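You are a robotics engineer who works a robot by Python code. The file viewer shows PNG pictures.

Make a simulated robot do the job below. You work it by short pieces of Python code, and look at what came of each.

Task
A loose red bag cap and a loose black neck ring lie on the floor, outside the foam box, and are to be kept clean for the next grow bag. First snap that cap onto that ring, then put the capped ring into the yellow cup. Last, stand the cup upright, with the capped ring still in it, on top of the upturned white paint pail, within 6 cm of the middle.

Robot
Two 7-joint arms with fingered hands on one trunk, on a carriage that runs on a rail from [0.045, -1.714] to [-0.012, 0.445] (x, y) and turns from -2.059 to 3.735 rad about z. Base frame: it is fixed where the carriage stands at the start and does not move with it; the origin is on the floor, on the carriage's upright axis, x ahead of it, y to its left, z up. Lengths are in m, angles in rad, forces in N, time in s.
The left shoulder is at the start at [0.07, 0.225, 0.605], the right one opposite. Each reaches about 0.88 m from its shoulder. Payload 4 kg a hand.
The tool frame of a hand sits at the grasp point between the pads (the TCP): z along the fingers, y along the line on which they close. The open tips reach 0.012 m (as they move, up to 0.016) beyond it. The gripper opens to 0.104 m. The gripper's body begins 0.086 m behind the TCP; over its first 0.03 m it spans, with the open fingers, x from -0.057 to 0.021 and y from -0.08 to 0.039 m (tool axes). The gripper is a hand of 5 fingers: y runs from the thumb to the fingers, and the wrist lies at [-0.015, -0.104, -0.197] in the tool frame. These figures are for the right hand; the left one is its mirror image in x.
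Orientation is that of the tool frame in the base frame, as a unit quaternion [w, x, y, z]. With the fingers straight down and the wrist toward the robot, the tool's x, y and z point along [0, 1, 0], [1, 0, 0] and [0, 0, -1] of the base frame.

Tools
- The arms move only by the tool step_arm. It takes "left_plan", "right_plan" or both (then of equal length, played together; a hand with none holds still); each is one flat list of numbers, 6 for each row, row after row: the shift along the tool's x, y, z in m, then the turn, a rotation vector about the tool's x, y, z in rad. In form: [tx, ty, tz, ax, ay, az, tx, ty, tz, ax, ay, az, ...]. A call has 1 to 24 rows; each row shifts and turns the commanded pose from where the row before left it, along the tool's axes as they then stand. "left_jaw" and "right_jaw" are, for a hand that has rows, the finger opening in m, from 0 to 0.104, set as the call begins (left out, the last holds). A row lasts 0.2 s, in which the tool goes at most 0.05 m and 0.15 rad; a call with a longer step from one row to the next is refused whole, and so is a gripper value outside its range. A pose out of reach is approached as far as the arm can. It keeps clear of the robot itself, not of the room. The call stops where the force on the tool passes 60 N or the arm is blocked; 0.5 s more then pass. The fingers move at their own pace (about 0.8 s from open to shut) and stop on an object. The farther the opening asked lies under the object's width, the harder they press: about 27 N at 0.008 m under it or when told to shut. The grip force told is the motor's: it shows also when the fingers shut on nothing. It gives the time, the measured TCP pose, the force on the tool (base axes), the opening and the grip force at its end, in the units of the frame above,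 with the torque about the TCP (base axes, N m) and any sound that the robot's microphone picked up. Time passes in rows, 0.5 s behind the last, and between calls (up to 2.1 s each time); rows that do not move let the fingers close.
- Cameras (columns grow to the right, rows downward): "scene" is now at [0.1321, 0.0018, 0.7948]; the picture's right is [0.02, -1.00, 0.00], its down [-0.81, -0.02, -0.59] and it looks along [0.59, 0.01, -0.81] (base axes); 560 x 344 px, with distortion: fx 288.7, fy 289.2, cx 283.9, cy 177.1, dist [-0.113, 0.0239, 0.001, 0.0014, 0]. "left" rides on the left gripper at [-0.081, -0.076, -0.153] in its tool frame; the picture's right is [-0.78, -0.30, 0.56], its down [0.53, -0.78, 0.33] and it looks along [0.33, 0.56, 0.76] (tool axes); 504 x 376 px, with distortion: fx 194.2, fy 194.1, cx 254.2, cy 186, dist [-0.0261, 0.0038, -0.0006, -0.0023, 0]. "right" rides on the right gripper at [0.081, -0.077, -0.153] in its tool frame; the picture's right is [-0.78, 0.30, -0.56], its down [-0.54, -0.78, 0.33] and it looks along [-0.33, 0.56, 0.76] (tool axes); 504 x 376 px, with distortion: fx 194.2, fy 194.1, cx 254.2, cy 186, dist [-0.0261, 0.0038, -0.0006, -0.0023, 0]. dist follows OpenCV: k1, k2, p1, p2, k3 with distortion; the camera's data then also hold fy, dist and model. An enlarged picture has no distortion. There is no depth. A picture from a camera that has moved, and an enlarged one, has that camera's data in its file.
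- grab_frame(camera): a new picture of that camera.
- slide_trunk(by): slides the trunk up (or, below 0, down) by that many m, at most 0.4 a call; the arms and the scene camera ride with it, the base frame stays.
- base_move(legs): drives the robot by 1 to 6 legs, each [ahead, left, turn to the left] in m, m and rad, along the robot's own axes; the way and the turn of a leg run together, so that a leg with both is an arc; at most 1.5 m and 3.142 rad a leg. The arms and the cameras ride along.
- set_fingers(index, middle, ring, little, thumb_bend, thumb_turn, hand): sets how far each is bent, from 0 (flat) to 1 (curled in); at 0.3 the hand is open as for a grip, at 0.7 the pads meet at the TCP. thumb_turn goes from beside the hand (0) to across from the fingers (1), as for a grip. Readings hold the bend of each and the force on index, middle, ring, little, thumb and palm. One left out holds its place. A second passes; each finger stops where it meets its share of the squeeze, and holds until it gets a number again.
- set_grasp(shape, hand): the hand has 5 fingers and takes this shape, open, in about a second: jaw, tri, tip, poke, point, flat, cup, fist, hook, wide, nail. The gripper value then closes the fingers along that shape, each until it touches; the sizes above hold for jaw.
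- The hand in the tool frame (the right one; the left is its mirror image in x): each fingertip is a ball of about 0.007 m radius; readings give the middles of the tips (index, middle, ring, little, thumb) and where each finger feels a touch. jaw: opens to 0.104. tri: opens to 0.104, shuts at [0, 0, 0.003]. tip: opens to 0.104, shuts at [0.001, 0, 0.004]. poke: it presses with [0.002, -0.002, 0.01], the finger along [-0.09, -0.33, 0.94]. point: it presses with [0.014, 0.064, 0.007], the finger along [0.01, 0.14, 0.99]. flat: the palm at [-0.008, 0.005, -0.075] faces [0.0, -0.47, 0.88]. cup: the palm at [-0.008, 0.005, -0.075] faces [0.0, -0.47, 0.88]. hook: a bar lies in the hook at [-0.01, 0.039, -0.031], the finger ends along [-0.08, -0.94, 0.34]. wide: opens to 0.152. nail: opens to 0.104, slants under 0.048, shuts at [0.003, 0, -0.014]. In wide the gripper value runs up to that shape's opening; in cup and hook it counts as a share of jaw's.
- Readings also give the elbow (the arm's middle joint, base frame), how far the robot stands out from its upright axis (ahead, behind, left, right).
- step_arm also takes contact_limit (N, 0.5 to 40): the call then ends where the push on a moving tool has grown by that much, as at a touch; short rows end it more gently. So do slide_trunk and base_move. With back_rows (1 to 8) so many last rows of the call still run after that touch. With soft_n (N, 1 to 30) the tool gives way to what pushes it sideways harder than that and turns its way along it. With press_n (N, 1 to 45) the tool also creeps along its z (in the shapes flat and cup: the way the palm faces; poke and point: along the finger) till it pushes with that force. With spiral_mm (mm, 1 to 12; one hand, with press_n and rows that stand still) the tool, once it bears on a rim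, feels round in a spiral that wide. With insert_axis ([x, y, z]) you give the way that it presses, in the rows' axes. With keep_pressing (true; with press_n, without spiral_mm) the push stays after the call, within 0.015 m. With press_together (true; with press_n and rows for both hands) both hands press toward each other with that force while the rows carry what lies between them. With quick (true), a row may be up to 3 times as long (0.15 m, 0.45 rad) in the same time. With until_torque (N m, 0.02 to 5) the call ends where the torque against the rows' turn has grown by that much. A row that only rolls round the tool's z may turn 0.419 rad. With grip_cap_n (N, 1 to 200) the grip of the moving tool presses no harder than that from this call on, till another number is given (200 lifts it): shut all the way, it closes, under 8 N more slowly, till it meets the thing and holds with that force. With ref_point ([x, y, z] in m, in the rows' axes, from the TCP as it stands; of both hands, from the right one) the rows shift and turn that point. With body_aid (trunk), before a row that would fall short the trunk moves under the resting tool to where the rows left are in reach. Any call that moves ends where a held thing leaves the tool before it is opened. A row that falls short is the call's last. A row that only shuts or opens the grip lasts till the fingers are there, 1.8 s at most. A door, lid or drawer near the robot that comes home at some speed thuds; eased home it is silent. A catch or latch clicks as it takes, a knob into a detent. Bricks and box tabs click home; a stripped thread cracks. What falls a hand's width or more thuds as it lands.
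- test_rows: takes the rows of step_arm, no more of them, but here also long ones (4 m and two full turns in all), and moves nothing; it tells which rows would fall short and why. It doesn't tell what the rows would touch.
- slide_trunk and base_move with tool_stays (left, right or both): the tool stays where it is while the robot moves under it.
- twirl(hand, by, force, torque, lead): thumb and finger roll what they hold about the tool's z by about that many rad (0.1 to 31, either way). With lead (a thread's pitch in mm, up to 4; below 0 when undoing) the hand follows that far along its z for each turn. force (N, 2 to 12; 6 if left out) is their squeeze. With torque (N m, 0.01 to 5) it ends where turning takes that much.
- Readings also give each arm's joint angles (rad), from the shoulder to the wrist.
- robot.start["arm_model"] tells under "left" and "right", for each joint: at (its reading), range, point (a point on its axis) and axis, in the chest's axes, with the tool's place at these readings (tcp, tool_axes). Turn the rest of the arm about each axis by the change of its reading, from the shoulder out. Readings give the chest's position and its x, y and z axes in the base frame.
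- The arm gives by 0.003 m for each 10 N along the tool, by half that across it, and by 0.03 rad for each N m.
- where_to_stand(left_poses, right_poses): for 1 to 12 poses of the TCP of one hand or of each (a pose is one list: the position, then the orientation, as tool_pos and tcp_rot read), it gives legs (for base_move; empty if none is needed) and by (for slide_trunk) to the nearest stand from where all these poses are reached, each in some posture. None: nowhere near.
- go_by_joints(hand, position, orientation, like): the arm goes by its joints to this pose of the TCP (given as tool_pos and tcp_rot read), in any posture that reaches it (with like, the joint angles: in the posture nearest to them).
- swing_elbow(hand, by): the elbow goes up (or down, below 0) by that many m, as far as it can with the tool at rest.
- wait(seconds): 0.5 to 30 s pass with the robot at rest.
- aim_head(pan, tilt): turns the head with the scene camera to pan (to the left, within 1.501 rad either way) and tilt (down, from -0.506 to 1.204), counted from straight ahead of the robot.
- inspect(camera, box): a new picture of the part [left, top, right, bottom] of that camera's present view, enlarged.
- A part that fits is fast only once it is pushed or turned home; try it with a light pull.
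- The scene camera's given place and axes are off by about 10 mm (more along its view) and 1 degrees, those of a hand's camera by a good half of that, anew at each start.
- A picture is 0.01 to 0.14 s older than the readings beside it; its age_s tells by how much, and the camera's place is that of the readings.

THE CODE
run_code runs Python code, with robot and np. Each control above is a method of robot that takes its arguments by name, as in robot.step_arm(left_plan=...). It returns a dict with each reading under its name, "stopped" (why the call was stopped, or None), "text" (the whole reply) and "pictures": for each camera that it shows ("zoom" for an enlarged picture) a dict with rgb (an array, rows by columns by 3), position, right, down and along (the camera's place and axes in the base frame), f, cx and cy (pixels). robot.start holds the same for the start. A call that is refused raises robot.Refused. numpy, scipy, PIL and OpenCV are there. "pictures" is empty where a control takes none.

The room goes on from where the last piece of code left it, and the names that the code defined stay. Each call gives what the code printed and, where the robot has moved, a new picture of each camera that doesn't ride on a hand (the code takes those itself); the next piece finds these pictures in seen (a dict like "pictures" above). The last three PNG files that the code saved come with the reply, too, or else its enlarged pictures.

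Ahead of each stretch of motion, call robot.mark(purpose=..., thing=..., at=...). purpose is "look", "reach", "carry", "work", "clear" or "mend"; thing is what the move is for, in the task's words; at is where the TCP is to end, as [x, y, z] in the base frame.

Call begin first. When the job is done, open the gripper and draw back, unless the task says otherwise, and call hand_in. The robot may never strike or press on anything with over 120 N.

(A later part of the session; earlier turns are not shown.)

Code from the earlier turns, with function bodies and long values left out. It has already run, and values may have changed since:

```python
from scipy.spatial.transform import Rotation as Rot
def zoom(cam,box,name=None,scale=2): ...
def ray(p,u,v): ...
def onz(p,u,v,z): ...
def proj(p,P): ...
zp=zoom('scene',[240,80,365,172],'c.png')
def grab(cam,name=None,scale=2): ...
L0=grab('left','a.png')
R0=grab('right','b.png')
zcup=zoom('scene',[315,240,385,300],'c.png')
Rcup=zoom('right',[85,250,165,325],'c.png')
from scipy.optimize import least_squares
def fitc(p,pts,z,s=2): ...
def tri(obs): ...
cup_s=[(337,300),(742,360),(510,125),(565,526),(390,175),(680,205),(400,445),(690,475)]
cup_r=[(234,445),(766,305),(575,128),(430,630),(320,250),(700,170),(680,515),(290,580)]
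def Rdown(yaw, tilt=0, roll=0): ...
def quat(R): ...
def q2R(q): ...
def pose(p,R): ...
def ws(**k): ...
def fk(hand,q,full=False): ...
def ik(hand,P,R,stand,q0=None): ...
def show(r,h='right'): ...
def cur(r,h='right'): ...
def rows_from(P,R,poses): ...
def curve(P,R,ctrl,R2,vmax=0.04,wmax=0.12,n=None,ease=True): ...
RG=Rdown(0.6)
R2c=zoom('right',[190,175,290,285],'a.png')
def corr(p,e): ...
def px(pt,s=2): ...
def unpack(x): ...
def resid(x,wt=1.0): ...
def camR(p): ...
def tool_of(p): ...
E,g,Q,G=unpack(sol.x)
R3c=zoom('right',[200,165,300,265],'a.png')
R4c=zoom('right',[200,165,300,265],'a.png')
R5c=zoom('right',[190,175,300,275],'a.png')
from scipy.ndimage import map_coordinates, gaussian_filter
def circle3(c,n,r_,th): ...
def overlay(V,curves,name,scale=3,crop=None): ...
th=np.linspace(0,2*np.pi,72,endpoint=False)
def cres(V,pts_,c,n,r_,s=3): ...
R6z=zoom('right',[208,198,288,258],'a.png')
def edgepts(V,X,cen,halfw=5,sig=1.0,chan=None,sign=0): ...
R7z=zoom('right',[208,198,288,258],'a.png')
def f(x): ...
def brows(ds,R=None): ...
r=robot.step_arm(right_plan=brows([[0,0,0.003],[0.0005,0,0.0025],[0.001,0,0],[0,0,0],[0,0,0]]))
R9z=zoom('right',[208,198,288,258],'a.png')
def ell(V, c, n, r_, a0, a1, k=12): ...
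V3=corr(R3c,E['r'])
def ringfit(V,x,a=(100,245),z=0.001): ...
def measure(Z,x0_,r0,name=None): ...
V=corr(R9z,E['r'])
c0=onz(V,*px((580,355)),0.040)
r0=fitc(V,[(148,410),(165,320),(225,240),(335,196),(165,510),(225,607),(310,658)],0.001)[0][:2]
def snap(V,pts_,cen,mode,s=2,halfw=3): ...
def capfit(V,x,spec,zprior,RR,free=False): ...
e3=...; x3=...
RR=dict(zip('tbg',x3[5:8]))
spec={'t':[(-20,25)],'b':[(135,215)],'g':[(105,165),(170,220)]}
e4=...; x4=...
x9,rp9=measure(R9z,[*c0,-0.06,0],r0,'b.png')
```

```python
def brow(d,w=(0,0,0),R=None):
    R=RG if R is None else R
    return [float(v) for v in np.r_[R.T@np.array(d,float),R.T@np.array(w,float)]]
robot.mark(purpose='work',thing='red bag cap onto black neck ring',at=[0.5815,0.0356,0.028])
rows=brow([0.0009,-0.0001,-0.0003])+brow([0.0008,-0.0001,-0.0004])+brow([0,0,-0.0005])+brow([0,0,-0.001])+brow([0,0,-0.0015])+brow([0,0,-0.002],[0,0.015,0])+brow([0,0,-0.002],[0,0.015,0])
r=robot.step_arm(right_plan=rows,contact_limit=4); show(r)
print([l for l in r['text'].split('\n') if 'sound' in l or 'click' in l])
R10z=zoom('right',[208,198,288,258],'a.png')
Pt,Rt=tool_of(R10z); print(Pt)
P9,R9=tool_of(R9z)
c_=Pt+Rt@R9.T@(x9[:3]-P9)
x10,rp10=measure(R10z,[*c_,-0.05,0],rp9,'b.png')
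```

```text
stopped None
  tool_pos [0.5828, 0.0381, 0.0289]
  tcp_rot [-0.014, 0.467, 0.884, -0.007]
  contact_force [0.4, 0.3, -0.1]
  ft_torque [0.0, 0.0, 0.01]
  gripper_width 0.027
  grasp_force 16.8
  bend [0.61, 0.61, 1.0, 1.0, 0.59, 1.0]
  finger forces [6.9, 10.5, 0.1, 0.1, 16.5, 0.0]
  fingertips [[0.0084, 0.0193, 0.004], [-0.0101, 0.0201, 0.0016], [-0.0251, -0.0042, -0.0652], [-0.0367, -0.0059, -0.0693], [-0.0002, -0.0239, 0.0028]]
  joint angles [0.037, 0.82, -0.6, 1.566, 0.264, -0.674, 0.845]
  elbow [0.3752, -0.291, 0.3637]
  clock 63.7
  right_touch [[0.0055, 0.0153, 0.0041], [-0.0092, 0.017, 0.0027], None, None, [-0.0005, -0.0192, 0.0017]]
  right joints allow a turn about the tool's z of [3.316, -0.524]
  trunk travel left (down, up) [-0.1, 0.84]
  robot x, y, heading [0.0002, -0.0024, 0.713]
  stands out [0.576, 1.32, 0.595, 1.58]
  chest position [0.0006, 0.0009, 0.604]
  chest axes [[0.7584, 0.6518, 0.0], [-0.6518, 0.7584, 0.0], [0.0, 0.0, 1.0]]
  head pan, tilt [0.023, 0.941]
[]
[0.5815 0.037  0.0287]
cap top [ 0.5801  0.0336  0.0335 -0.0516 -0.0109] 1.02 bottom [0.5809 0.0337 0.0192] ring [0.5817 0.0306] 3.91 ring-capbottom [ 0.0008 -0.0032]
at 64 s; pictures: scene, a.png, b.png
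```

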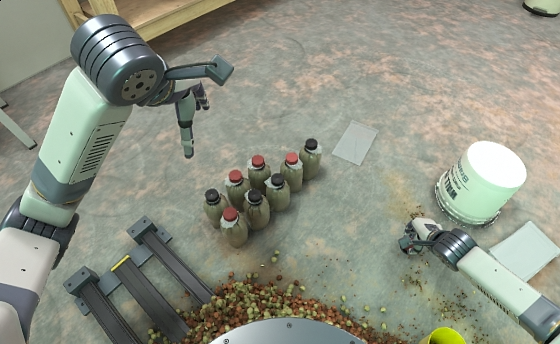

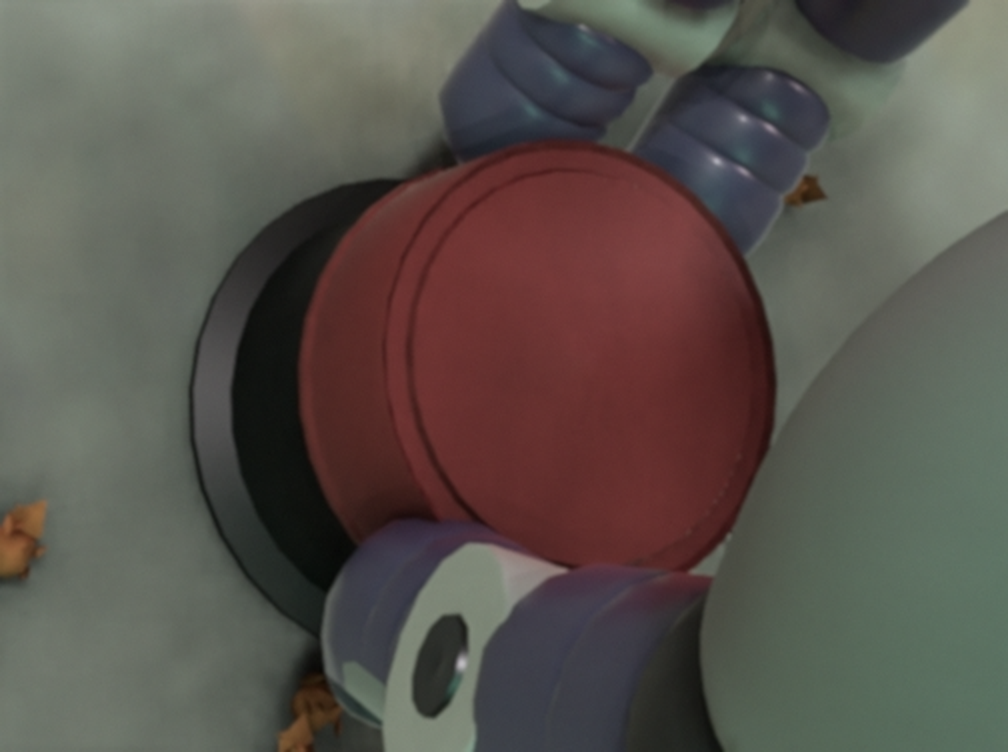

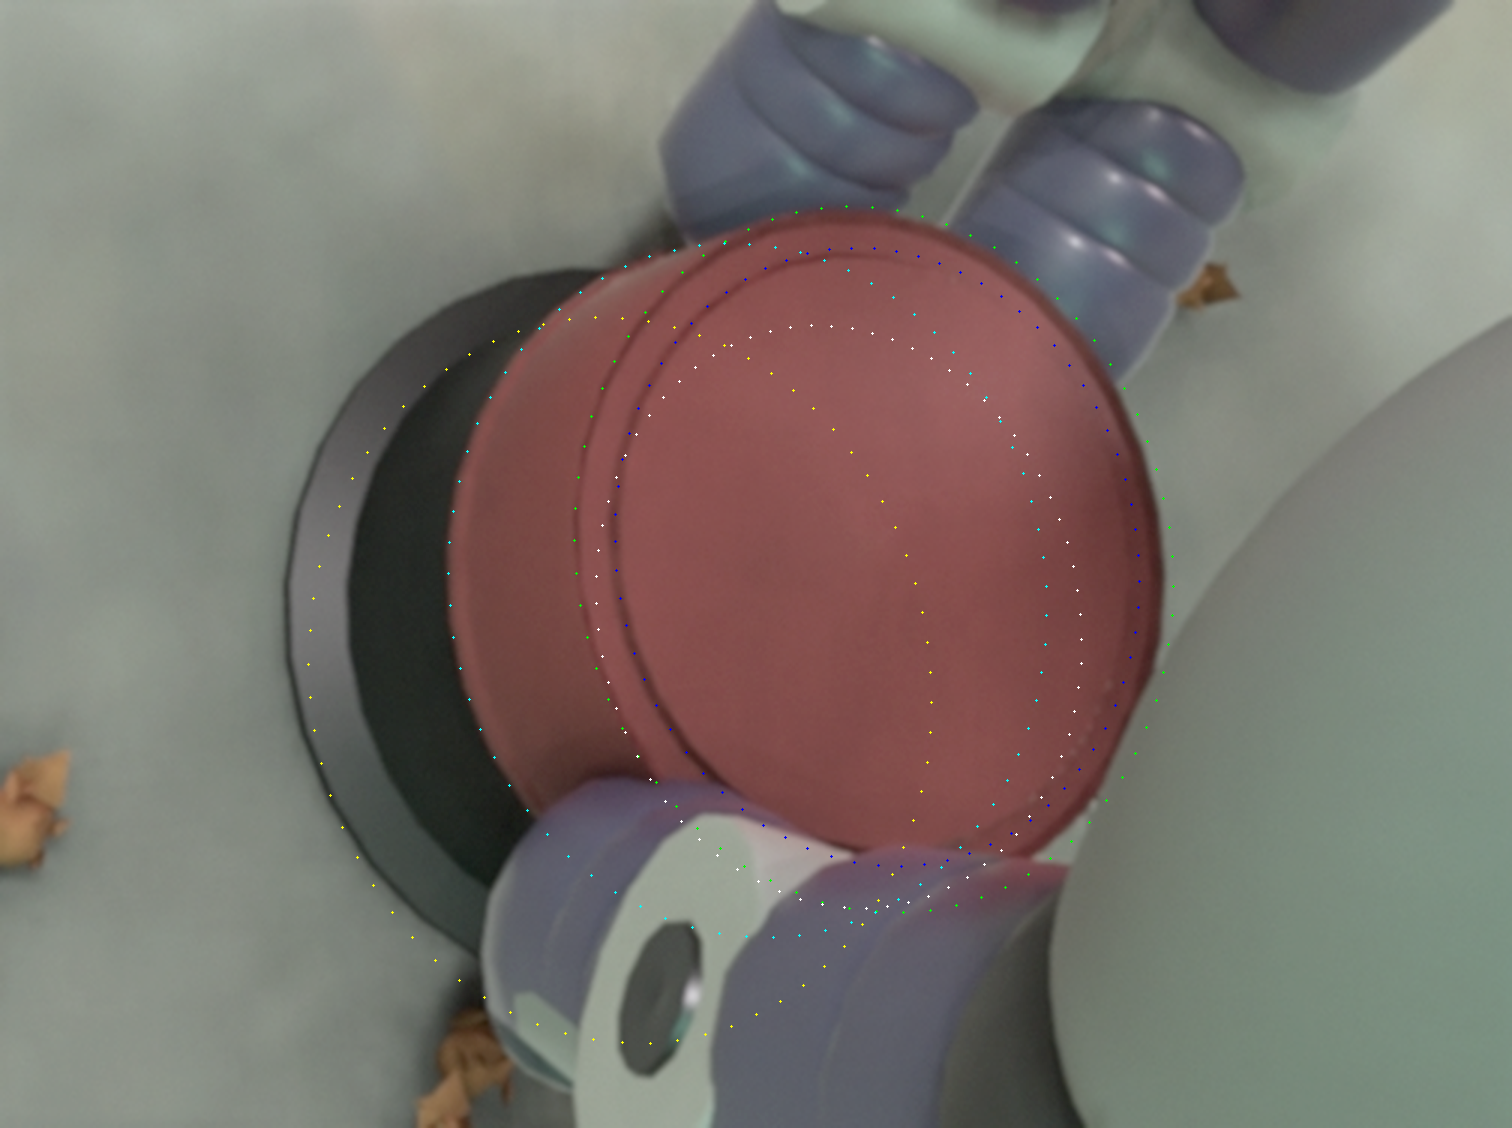

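```python
Rn=Rot.from_rotvec([0,0.03,0]).as_matrix()@RG
rows=brow([0,0,0],[-0.004,0.018,0],Rn)+brow([0,0,0],[-0.004,0.018,0],Rn)+[0]*6*8
r=robot.step_arm(right_plan=rows,press_n=20,insert_axis=[float(v) for v in Rot.from_rotvec([0,0.05,0]).as_matrix().dot(RG).T@np.array([0,0,-1.])]); show(r)
print([l for l in r['text'].split('\n') if 'sound' in l or 'click' in l])
R11z=zoom('right',[208,198,288,258],'a.png')
S11c=zoom('scene',[380,220,440,265],'b.png')
Pt,Rt=tool_of(R11z); print(Pt)
```

```text
stopped None
  tool_pos [0.5834, 0.0387, 0.022]
  tcp_rot [-0.025, 0.465, 0.885, -0.016]
  contact_force [-3.6, -1.9, 20.2]
  ft_torque [-0.05, 0.02, -0.03]
  gripper_width 0.0277
  grasp_force 18.9
  bend [0.63, 0.62, 1.0, 1.0, 0.58, 1.0]
  finger forces [9.2, 11.6, 0.0, 0.1, 22.2, 0.1]
  fingertips [[0.0082, 0.0179, 0.0033], [-0.0091, 0.0195, 0.002], [-0.0251, -0.0042, -0.0652], [-0.0367, -0.0059, -0.0693], [0.0011, -0.0245, 0.0032]]
  joint angles [0.072, 0.815, -0.627, 1.522, 0.33, -0.665, 0.805]
  elbow [0.3811, -0.2837, 0.3663]
  clock 68.3
  right_mean force [-2.94, -2.15, 18.58]
  right_touch [[0.0059, 0.0141, 0.0034], [-0.0079, 0.0149, 0.0024], None, None, [-0.0007, -0.0198, 0.0034]]
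  right joints allow a turn about the tool's z of [3.142, -0.349]
  trunk travel left (down, up) [-0.1, 0.84]
  robot x, y, heading [0.0002, -0.0024, 0.713]
  stands out [0.575, 1.32, 0.595, 1.58]
  chest position [-0.0015, -0.0002, 0.6041]
  chest axes [[0.7584, 0.6518, 0.0018], [-0.6518, 0.7584, -0.0014], [-0.0023, -0.0001, 1.0]]
  head pan, tilt [0.023, 0.941]
  heard snap
[]
[0.583  0.0382 0.022 ]
at 69 s; pictures: scene, a.png, b.png
```

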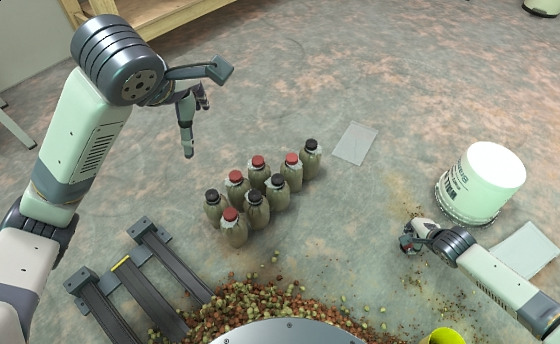

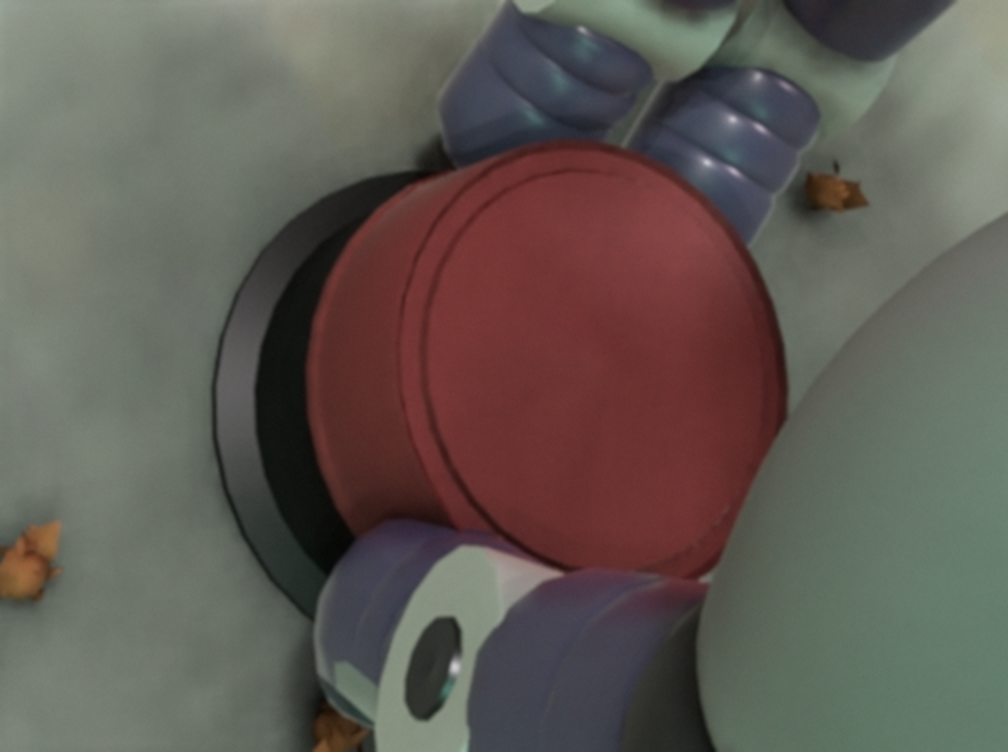

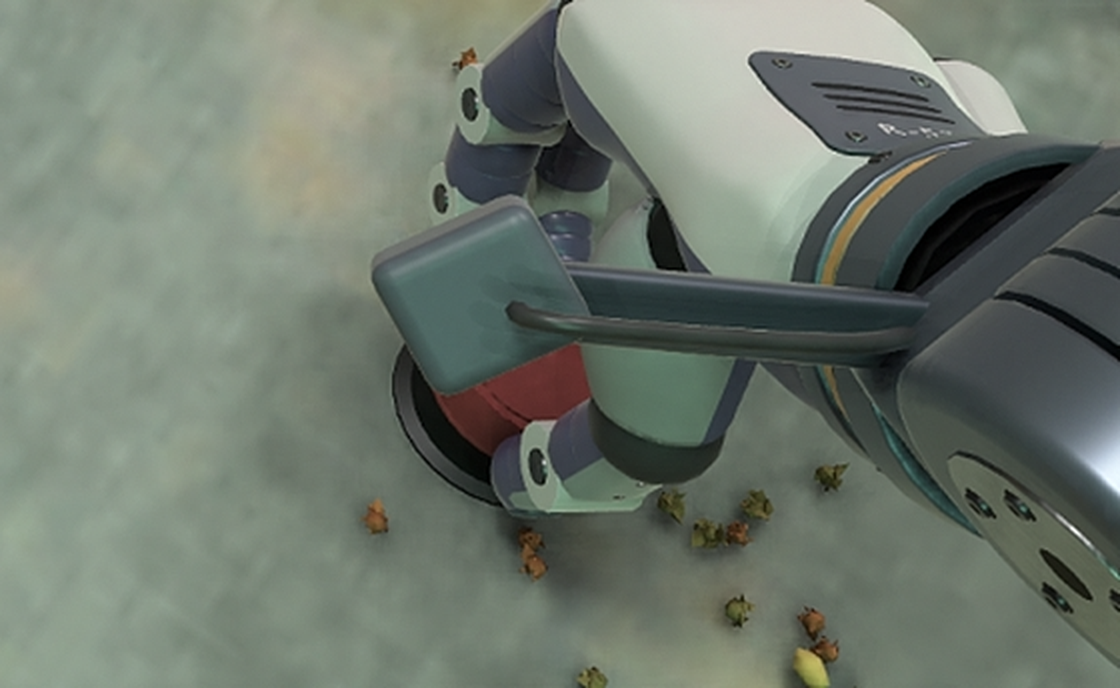

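```python
V=corr(R11z,E['r'])
c0=onz(V,*px((595,365)),0.027); r0=fitc(V,[(211,400),(228,310),(290,220),(410,171),(225,490),(270,575),(310,617)],0.001)[0][:2]
x11,rp11=measure(R11z,[*c0,0,0],r0)
for z in (0.095,0.1,0.105):
    print('cup',z,fitc(corr(zcup,E['s']),cup_s,z),fitc(corr(Rcup,E['r']),cup_r,z))
print('cup base',fitc(corr(zcup,E['s']),[(334,440),(360,525),(420,575),(490,589),(550,570)],0))
for z in (0.17,0.18,0.19):
    print('pail',z,fitc(corr(zp,E['s']),[(357,185),(748,190),(552,61),(555,317)],z), fitc(corr(L0,E['l']),[(585,183),(719,132),(680,104),(620,215)],z),fitc(corr(R0,E['r']),[(347,157),(464,205),(385,131),(430,234)],z))
print('pail base',fitc(corr(zp,E['s']),[(329,450),(350,535),(450,607),(550,626),(660,596),(735,510)],0.0))
def intool(Z,pt,xt):
    Vv=corr(Z,E['r']); P_,R_=tool_of(Z); o,d=ray(Vv,*px(pt)); o=R_.T@(o-P_); d=R_.T@d
    return o+d*(xt-o[0])/d[0]
print('idx DIP',intool(R5c,(565,114),0.016),'PIP',intool(R5c,(672,8),0.017))
print('thumb IP',intool(R5c,(490,567),0.010),'MCP',intool(R5c,(690,640),0.0), 'thumb back',intool(R5c,(470,645),0.005),intool(R5c,(650,725),0.0))
print('ring joint',intool(R2c,(890,212),-0.017),intool(R5c,(885,270),-0.017))
Rf=grab('right','a.png')
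```

```text
cap top [ 0.5811  0.0345  0.0295  0.0063 -0.0073] 0.87 bottom [0.581  0.0346 0.0152] ring [0.5816 0.0345] 1.21 ring-capbottom [ 0.0007 -0.0001]
cup 0.095 (array([ 0.3704, -0.1506,  0.0451]), np.float64(0.0006)) (array([ 0.3674, -0.1493,  0.0458]), np.float64(0.0003))
cup 0.1 (array([ 0.3687, -0.1495,  0.0447]), np.float64(0.0006)) (array([ 0.3675, -0.1489,  0.0453]), np.float64(0.0003))
cup 0.105 (array([ 0.367 , -0.1484,  0.0444]), np.float64(0.0006)) (array([ 0.3677, -0.1485,  0.0449]), np.float64(0.0003))
cup base (array([ 0.3679, -0.1493,  0.0329]), np.float64(0.0003))
pail 0.17 (array([ 0.898 , -0.0405,  0.0883]), np.float64(0.0002)) (array([ 0.8987, -0.045 ,  0.0922]), np.float64(0.0001)) (array([ 0.8965, -0.034 ,  0.0923]), np.float64(0.0002))
pail 0.18 (array([ 0.8859, -0.0398,  0.0868]), np.float64(0.0002)) (array([ 0.8873, -0.0418,  0.09  ]), np.float64(0.0001)) (array([ 0.8846, -0.0358,  0.0902]), np.float64(0.0002))
pail 0.19 (array([ 0.8738, -0.0391,  0.0854]), np.float64(0.0002)) (array([ 0.876 , -0.0385,  0.0877]), np.float64(0.0001)) (array([ 0.8728, -0.0375,  0.0881]), np.float64(0.0002))
pail base (array([ 0.8834, -0.0393,  0.1059]), np.float64(0.0012))
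idx DIP [ 0.016   0.0294 -0.0092] PIP [ 0.017   0.0372 -0.0312]
thumb IP [ 0.01   -0.034  -0.0199] MCP [ 0.     -0.0391 -0.0451] thumb back [ 0.005  -0.0402 -0.0119] [ 0.     -0.0471 -0.0422]
ring joint [-0.017   0.0195 -0.0417] [-0.017   0.014  -0.0419]
at 71 s; pictures: a.png
```

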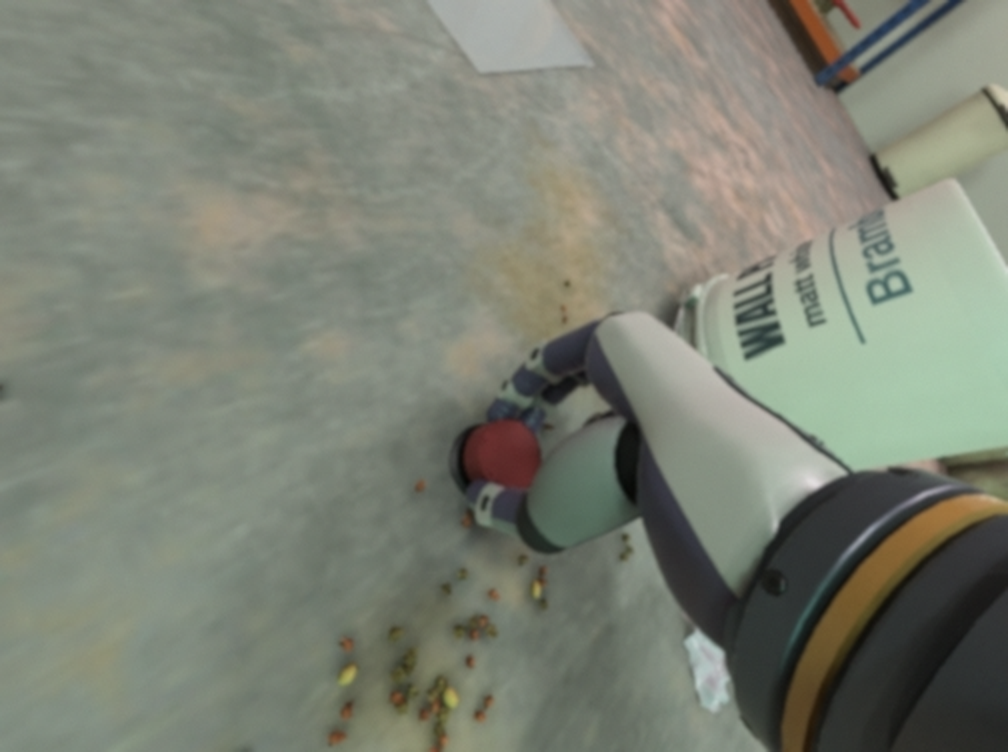

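```python
cup=np.array([0.368,-0.149]); pail=np.array([0.885,-0.039])
Rcmd=Rot.from_rotvec([-0.008,0.066,0]).as_matrix()@RG
Pc=np.array([0.582,0.037,0.012])
RC=Rdown(0.7)
hov=np.array([*cup,0.15])
lift=[(Pc+[0,0,0.008],Rcmd),(Pc+[0,0,0.02],Rcmd)]
ps=lift+curve(lift[-1][0],Rcmd,[[0.582,0.037,0.16],[0.45,-0.08,0.19],hov],RC,vmax=0.038)
rows=rows_from(Pc,Rcmd,ps); print(len(ps)); print(np.array([q[0] for q in ps]))
t=robot.test_rows(right_plan=rows); print(t['text'])
```

```text
15
[[ 0.582   0.037   0.02  ]
 [ 0.582   0.037   0.032 ]
 [ 0.5814  0.0365  0.0465]
 [ 0.5783  0.0337  0.0671]
 [ 0.5705  0.0269  0.0911]
 [ 0.5566  0.0146  0.1149]
 [ 0.537  -0.0027  0.1353]
 [ 0.5134 -0.0235  0.1505]
 [ 0.4877 -0.0459  0.1604]
 [ 0.4616 -0.0687  0.1654]
 [ 0.4365 -0.0904  0.1665]
 [ 0.4136 -0.1101  0.1643]
 [ 0.394  -0.127   0.1599]
 [ 0.3785 -0.1401  0.1546]
 [ 0.368  -0.149   0.15  ]]
every row is in reach
right fingertips at the last pose, as now bent (base frame): [[0.376, -0.132, 0.148], [0.388, -0.144, 0.149], [0.381, -0.171, 0.216], [0.387, -0.182, 0.221], [0.349, -0.164, 0.148]]
at 74 s; pictures: scene
```

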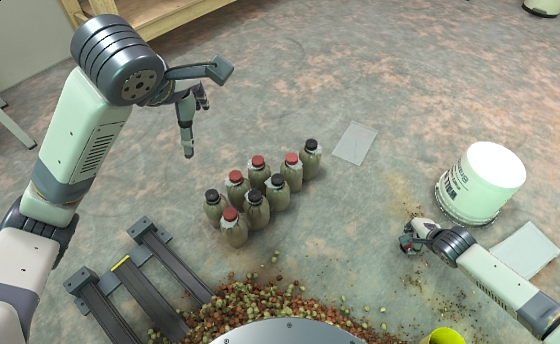

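```python
robot.mark(purpose='carry',thing='capped ring',at=[float(v) for v in hov])
r=robot.step_arm(right_plan=rows); show(r)
Pc,Rcmd=ps[-1]
R12=grab('right','a.png')
R12z=zoom('right',[160,165,310,305],'b.png')
print(tool_of(R12z))
```

```text
stopped None
  tool_pos [0.3676, -0.1495, 0.1517]
  tcp_rot [-0.003, 0.421, 0.907, -0.001]
  contact_force [-0.1, 0.3, 1.0]
  ft_torque [-0.01, 0.0, -0.04]
  gripper_width 0.0264
  grasp_force 15.8
  bend [0.61, 0.6, 1.0, 1.0, 0.59, 1.0]
  finger forces [7.1, 9.4, 0.0, 0.0, 14.7, 0.1]
  fingertips [[0.01, 0.019, 0.0037], [-0.0078, 0.0204, 0.0024], [-0.0251, -0.0042, -0.0652], [-0.0367, -0.0059, -0.0693], [0.0002, -0.0224, 0.0027]]
  joint angles [-0.948, 1.639, -0.628, 2.332, -0.827, -0.955, 2.21]
  elbow [0.4356, -0.3671, 0.6037]
  clock 77.4
  right_touch [[0.0059, 0.015, 0.0045], [-0.0073, 0.0173, 0.0028], None, None, [0.0002, -0.0183, 0.0033]]
  right joints allow a turn about the tool's z of [1.745, -1.745]
  trunk travel left (down, up) [-0.1, 0.84]
  robot x, y, heading [0.0002, -0.0024, 0.713]
  stands out [0.575, 1.32, 0.595, 1.58]
  chest position [-0.0004, 0.0007, 0.6101]
  chest axes [[0.7583, 0.6519, 0.0], [-0.6519, 0.7583, 0.0], [0.0, 0.0, 1.0]]
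  head pan, tilt [0.023, 0.941]
(array([ 0.3665, -0.1515,  0.1518]), array([[-0.6454,  0.7638, -0.0091],
       [ 0.7638,  0.6454,  0.0015],
       [ 0.007 , -0.006 , -1.    ]]))
at 79 s; pictures: scene, a.png, b.png
```

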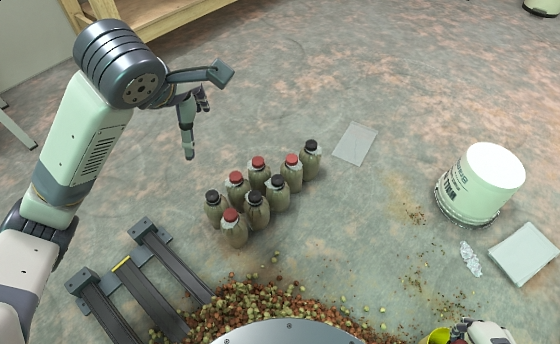

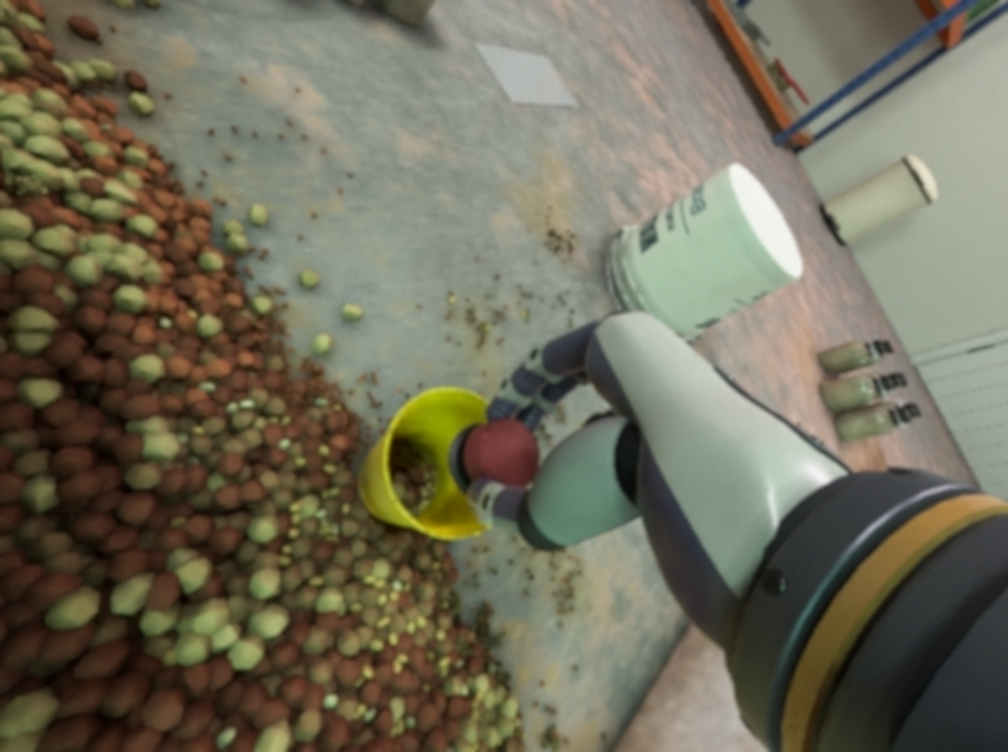

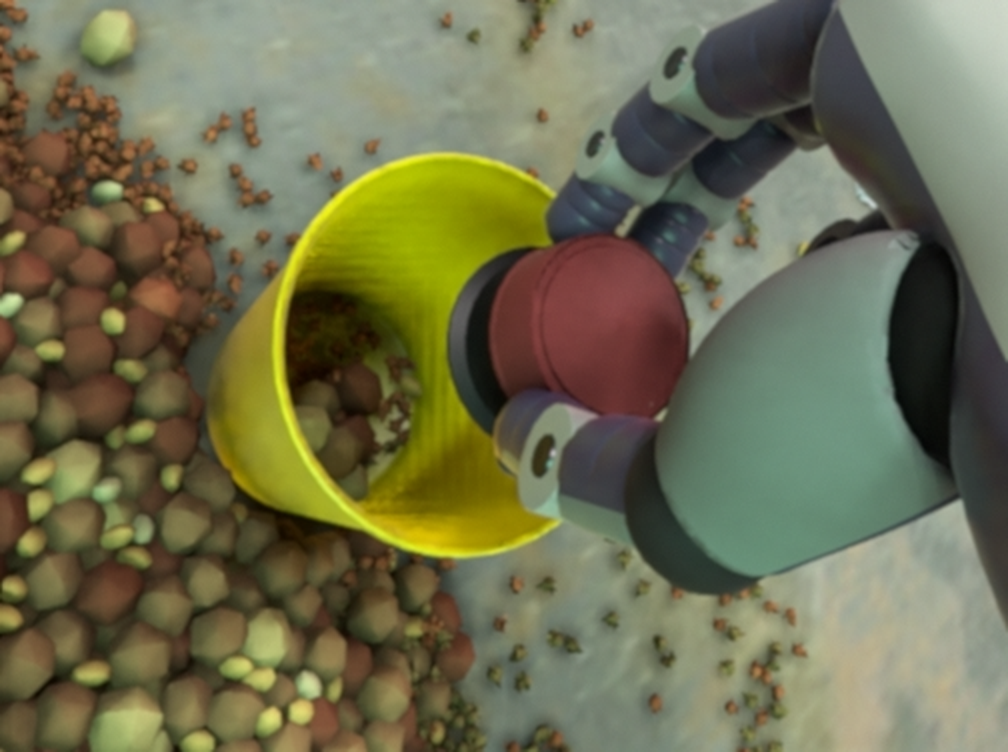

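```python
V=corr(R12z,E['r'])
rim=[(272,345),(285,275),(320,212),(380,165),(445,152),(510,167),(550,193),(283,420),(320,487),(380,538),(450,558),(520,545),(555,526)]
for z in (0.096,0.1,0.104): print(z,fitc(V,rim,z))
print('base',fitc(V,[(206,410),(218,455),(245,490),(215,365)],0.0))
Pt,Rt=tool_of(R12z)
for nm,pt,xt in [('thumb back',(528,512),0.004),('thumb tip',(497,455),0.004),('thumb back2',(632,545),0.0),('idx out',(578,170),0.010),('idx DIP out',(600,128),0.012),('idx mid',(645,85),0.010)]:
    print(nm,intool(R12z,pt,xt))
```

```text
0.096 (array([ 0.3701, -0.1485,  0.0463]), np.float64(0.0005))
0.1 (array([ 0.368 , -0.1483,  0.0454]), np.float64(0.0005))
0.104 (array([ 0.3658, -0.1481,  0.0446]), np.float64(0.0005))
base (array([ 0.3659, -0.1483,  0.0314]), np.float64(0.0002))
thumb back [ 0.004  -0.0396 -0.0081]
thumb tip [ 0.004  -0.0284  0.0106]
thumb back2 [ 0.     -0.0438 -0.0338]
idx out [0.01   0.0313 0.009 ]
idx DIP out [0.012  0.0382 0.0015]
idx mid [ 0.01    0.0471 -0.0076]
at 79 s; pictures: none, as the robot has not moved
```

```python
tgt=np.array([0.3675,-0.1485,0.094])+RC@np.array([0,0.001,0])
d=tgt-Pt; d[:2]=tgt[:2]-(0.5*Pt[:2]+0.5*np.array(r['right_tool_pos'][:2])); print(d)
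ps=[(Pc+d*np.array([min(1,2*a),min(1,2*a),a]),RC) for a in (0.2,0.45,0.7,0.88,1.0)]
robot.mark(purpose='carry',thing='capped ring into yellow cup',at=[float(v) for v in tgt])
r=robot.step_arm(right_plan=rows_from(Pc,Rcmd,ps),contact_limit=3); show(r)
Pc,Rcmd=ps[-1]
R13z=zoom('right',[170,155,330,305],'a.png')
S13=zoom('scene',[405,290,505,344],'b.png')
print(tool_of(R13z))
```

```text
[ 0.0012  0.0027 -0.0578]
stopped None
  tool_pos [0.3686, -0.1484, 0.0935]
  tcp_rot [0.002, 0.42, 0.907, 0.0]
  contact_force [-0.8, -0.1, 1.7]
  ft_torque [-0.02, -0.05, 0.0]
  gripper_width 0.0271
  grasp_force 17.8
  bend [0.62, 0.6, 1.0, 1.0, 0.59, 1.0]
  finger forces [8.0, 14.6, 0.1, 0.0, 19.1, 0.1]
  fingertips [[0.0077, 0.0181, 0.0029], [-0.0078, 0.0207, 0.0025], [-0.0251, -0.0042, -0.0652], [-0.0367, -0.0059, -0.0693], [0.0014, -0.0234, 0.0032]]
  joint angles [-0.747, 1.375, -0.723, 2.145, -0.81, -0.806, 2.037]
  elbow [0.3838, -0.404, 0.5428]
  clock 81.5
  right_touch [[0.0059, 0.0156, 0.0028], [-0.0066, 0.0159, 0.0029], None, None, [0.0005, -0.0188, 0.0021]]
  right joints allow a turn about the tool's z of [2.094, -0.873]
  trunk travel left (down, up) [-0.104, 0.836]
  robot x, y, heading [0.0003, -0.0024, 0.713]
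  stands out [0.575, 1.32, 0.595, 1.58]
  chest position [-0.0002, 0.0002, 0.6119]
  chest axes [[0.7584, 0.6518, 0.0001], [-0.6518, 0.7584, -0.0001], [-0.0002, 0.0, 1.0]]
  head pan, tilt [0.023, 0.941]
(array([ 0.3685, -0.1481,  0.0945]), array([[-0.6468,  0.7626,  0.0016],
       [ 0.7626,  0.6468, -0.0006],
       [-0.0015,  0.0008, -1.    ]]))
at 83 s; pictures: scene, a.png, b.png
```

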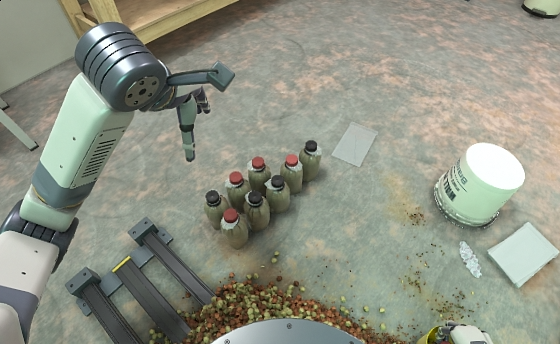

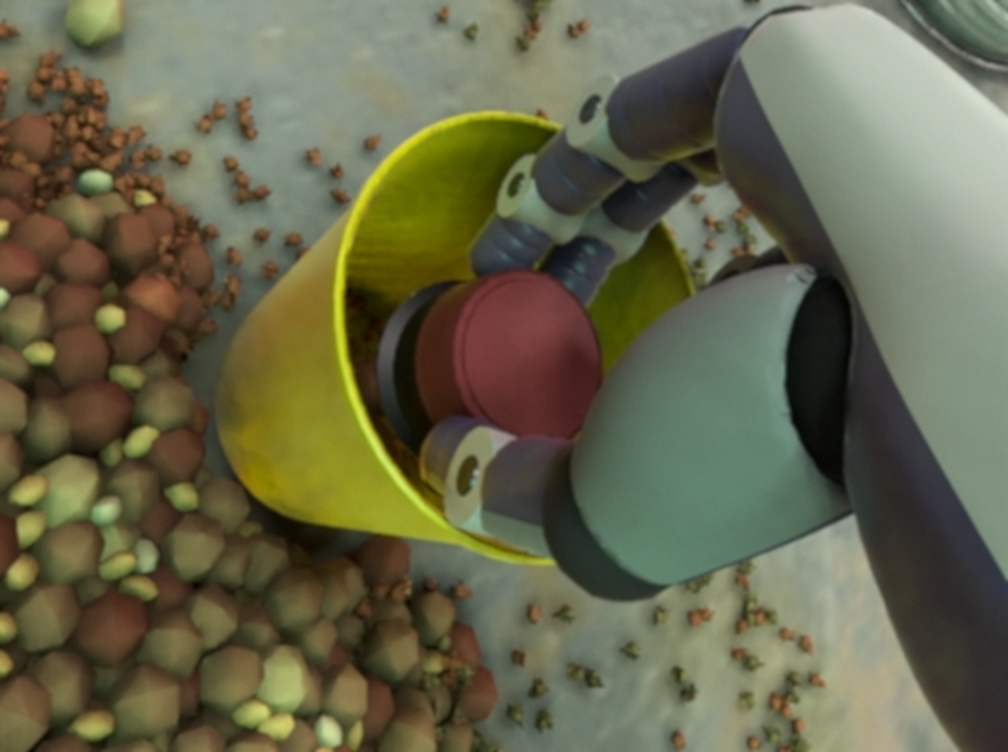

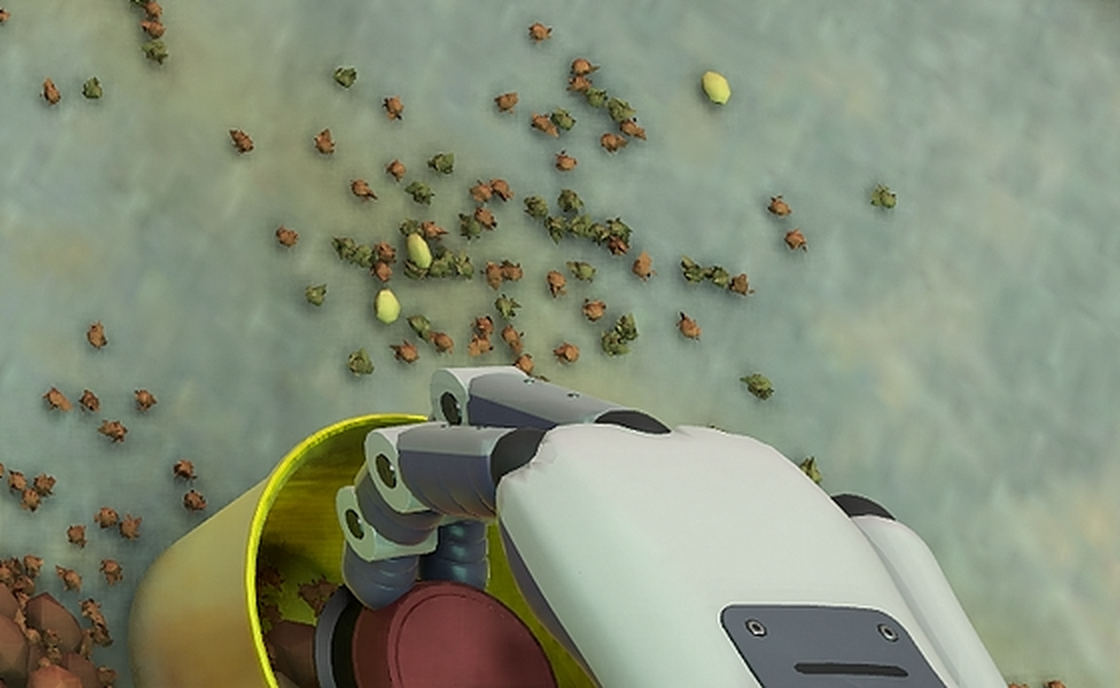

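```python
robot.mark(purpose='clear',thing='capped ring',at=[0.3685,-0.148,0.094])
r=robot.step_arm(right_plan=[0]*6,right_jaw=0.039); show(r)
R14z=zoom('right',[170,155,330,305],'a.png')
S14=zoom('scene',[405,290,505,344],'b.png')
```

```text
stopped None
  tool_pos [0.369, -0.1485, 0.0958]
  tcp_rot [0.002, 0.42, 0.907, 0.0]
  contact_force [0.3, 1.1, 7.0]
  ft_torque [-0.03, 0.04, -0.01]
  gripper_width 0.0367
  grasp_force 0.0
  bend [0.57, 0.6, 1.0, 1.0, 0.55, 1.0]
  finger forces [0.0, 17.1, 0.0, 0.1, 18.0, 0.0]
  fingertips [[0.0089, 0.0236, 0.0035], [-0.008, 0.0212, 0.0016], [-0.0251, -0.0042, -0.0652], [-0.0367, -0.0059, -0.0693], [0.0009, -0.0259, 0.0021]]
  joint angles [-0.749, 1.379, -0.723, 2.15, -0.81, -0.81, 2.039]
  elbow [0.3827, -0.4037, 0.5472]
  clock 84.6
  right_mean force [-0.1, -0.04, 4.24]
  right_touch [None, [-0.0077, 0.0444, -0.0076], None, None, [0.0002, -0.0347, -0.0056]]
  right joints allow a turn about the tool's z of [2.094, -0.873]
  trunk travel left (down, up) [-0.104, 0.836]
  robot x, y, heading [0.0002, -0.0024, 0.713]
  stands out [0.575, 1.32, 0.595, 1.58]
  chest position [-0.0004, 0.0003, 0.6119]
  chest axes [[0.7583, 0.6519, 0.0002], [-0.6519, 0.7583, -0.0005], [-0.0005, 0.0002, 1.0]]
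  head pan, tilt [0.023, 0.941]
at 86 s; pictures: scene, a.png, b.png
```

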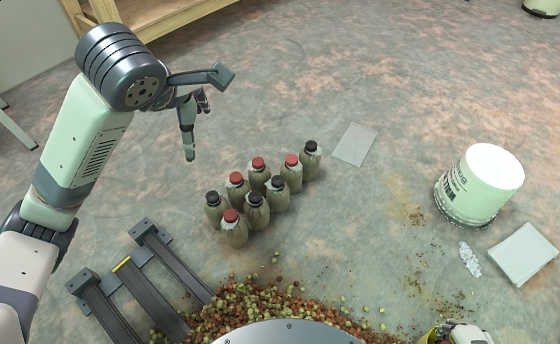

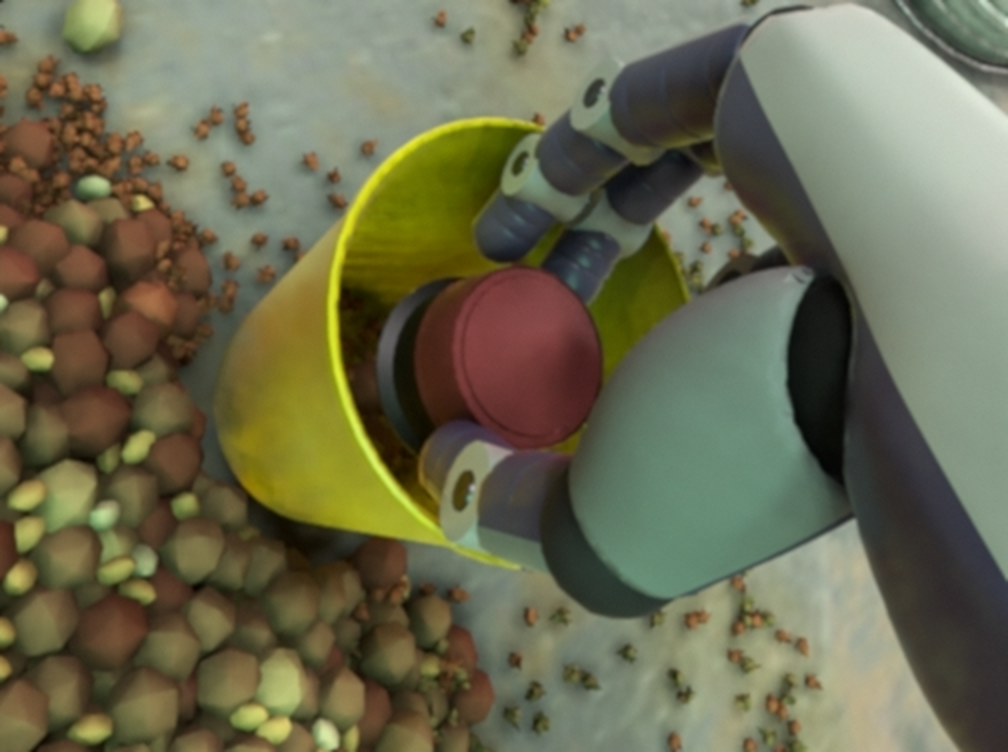

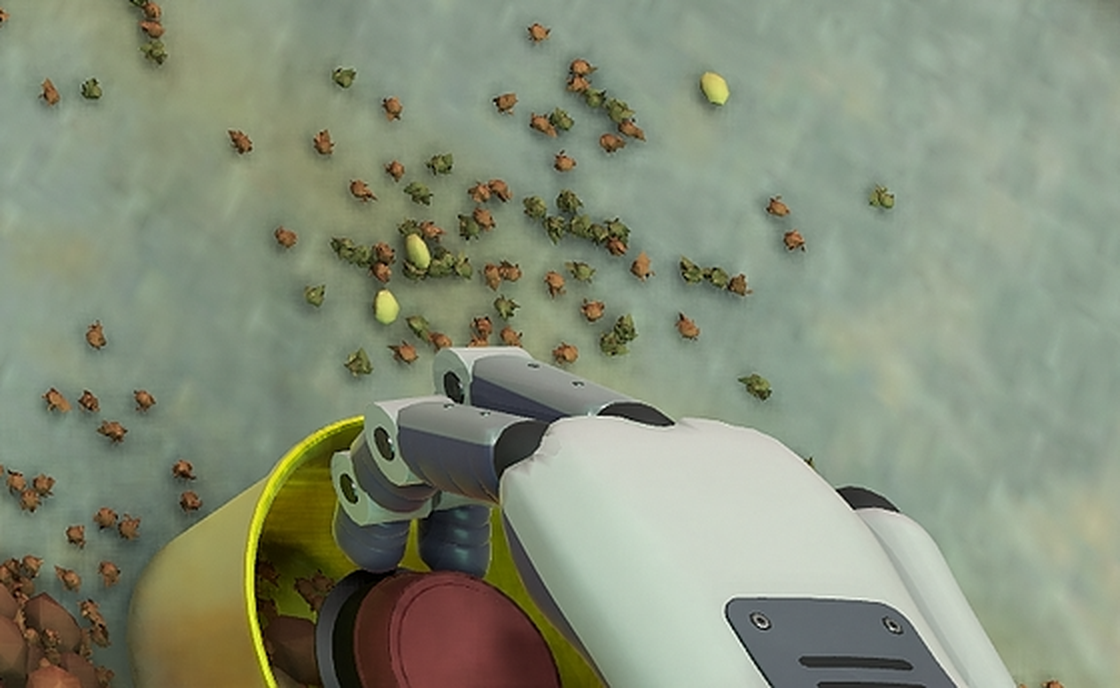

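```python
robot.mark(purpose='mend',thing='capped ring into yellow cup',at=[0.3675,-0.1495,0.102])
d=np.array([0,0,0.008])+RC@np.array([0,-0.002,0])
ps=[(Pc+d*a,RC) for a in (0.2,0.65,1.0)]
r=robot.step_arm(right_plan=rows_from(Pc,Rcmd,ps),right_jaw=0.028); Pc,Rcmd=ps[-1]
print(r['stopped'],r['right_tool_pos'],r['right_finger forces'],r['right_touch'],r['right_contact_force'],r.get('heard'))
robot.mark(purpose='clear',thing='capped ring',at=[0.3675,-0.1495,0.102])
r=robot.step_arm(right_plan=[0]*6,right_jaw=0.039); show(r)
R15z=zoom('right',[170,155,330,305],'a.png')
S15=zoom('scene',[405,290,505,344],'b.png')
```

```text
None [0.368, -0.1494, 0.1018] [1.4, 3.4, 0.1, 0.0, 4.2, 0.1] [[0.005, 0.0155, 0.0044], [-0.0064, 0.0161, 0.0038], None, None, [0.0001, -0.0187, 0.0018]] [0.6, 0.3, -1.3] None
stopped None
  tool_pos [0.3678, -0.1491, 0.1024]
  tcp_rot [0.002, 0.42, 0.907, 0.0]
  contact_force [-0.3, 0.1, 1.7]
  ft_torque [0.01, -0.03, -0.01]
  gripper_width 0.0373
  grasp_force 0.0
  bend [0.56, 0.56, 1.0, 1.0, 0.54, 1.0]
  finger forces [0.1, 1.5, 0.0, 0.0, 1.5, 0.0]
  fingertips [[0.0074, 0.0242, 0.0039], [-0.0083, 0.0254, 0.0036], [-0.025, -0.0034, -0.0648], [-0.0373, -0.0064, -0.0706], [0.0006, -0.0266, 0.0037]]
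  joint angles [-0.761, 1.403, -0.721, 2.169, -0.812, -0.824, 2.054]
  elbow [0.3893, -0.4031, 0.5508]
  clock 88.1
  right_mean force [0.26, 0.36, 0.36]
  right_touch [None, [-0.0082, 0.0443, -0.0011], None, None, [0.0012, -0.0372, -0.0009]]
  right joints allow a turn about the tool's z of [2.094, -0.873]
  trunk travel left (down, up) [-0.104, 0.836]
  robot x, y, heading [0.0002, -0.0024, 0.713]
  stands out [0.575, 1.32, 0.595, 1.58]
  chest position [-0.0002, 0.0002, 0.6119]
  chest axes [[0.7584, 0.6518, 0.0], [-0.6518, 0.7584, -0.0001], [-0.0001, 0.0, 1.0]]
  head pan, tilt [0.023, 0.941]
at 89 s; pictures: scene, a.png, b.png
```

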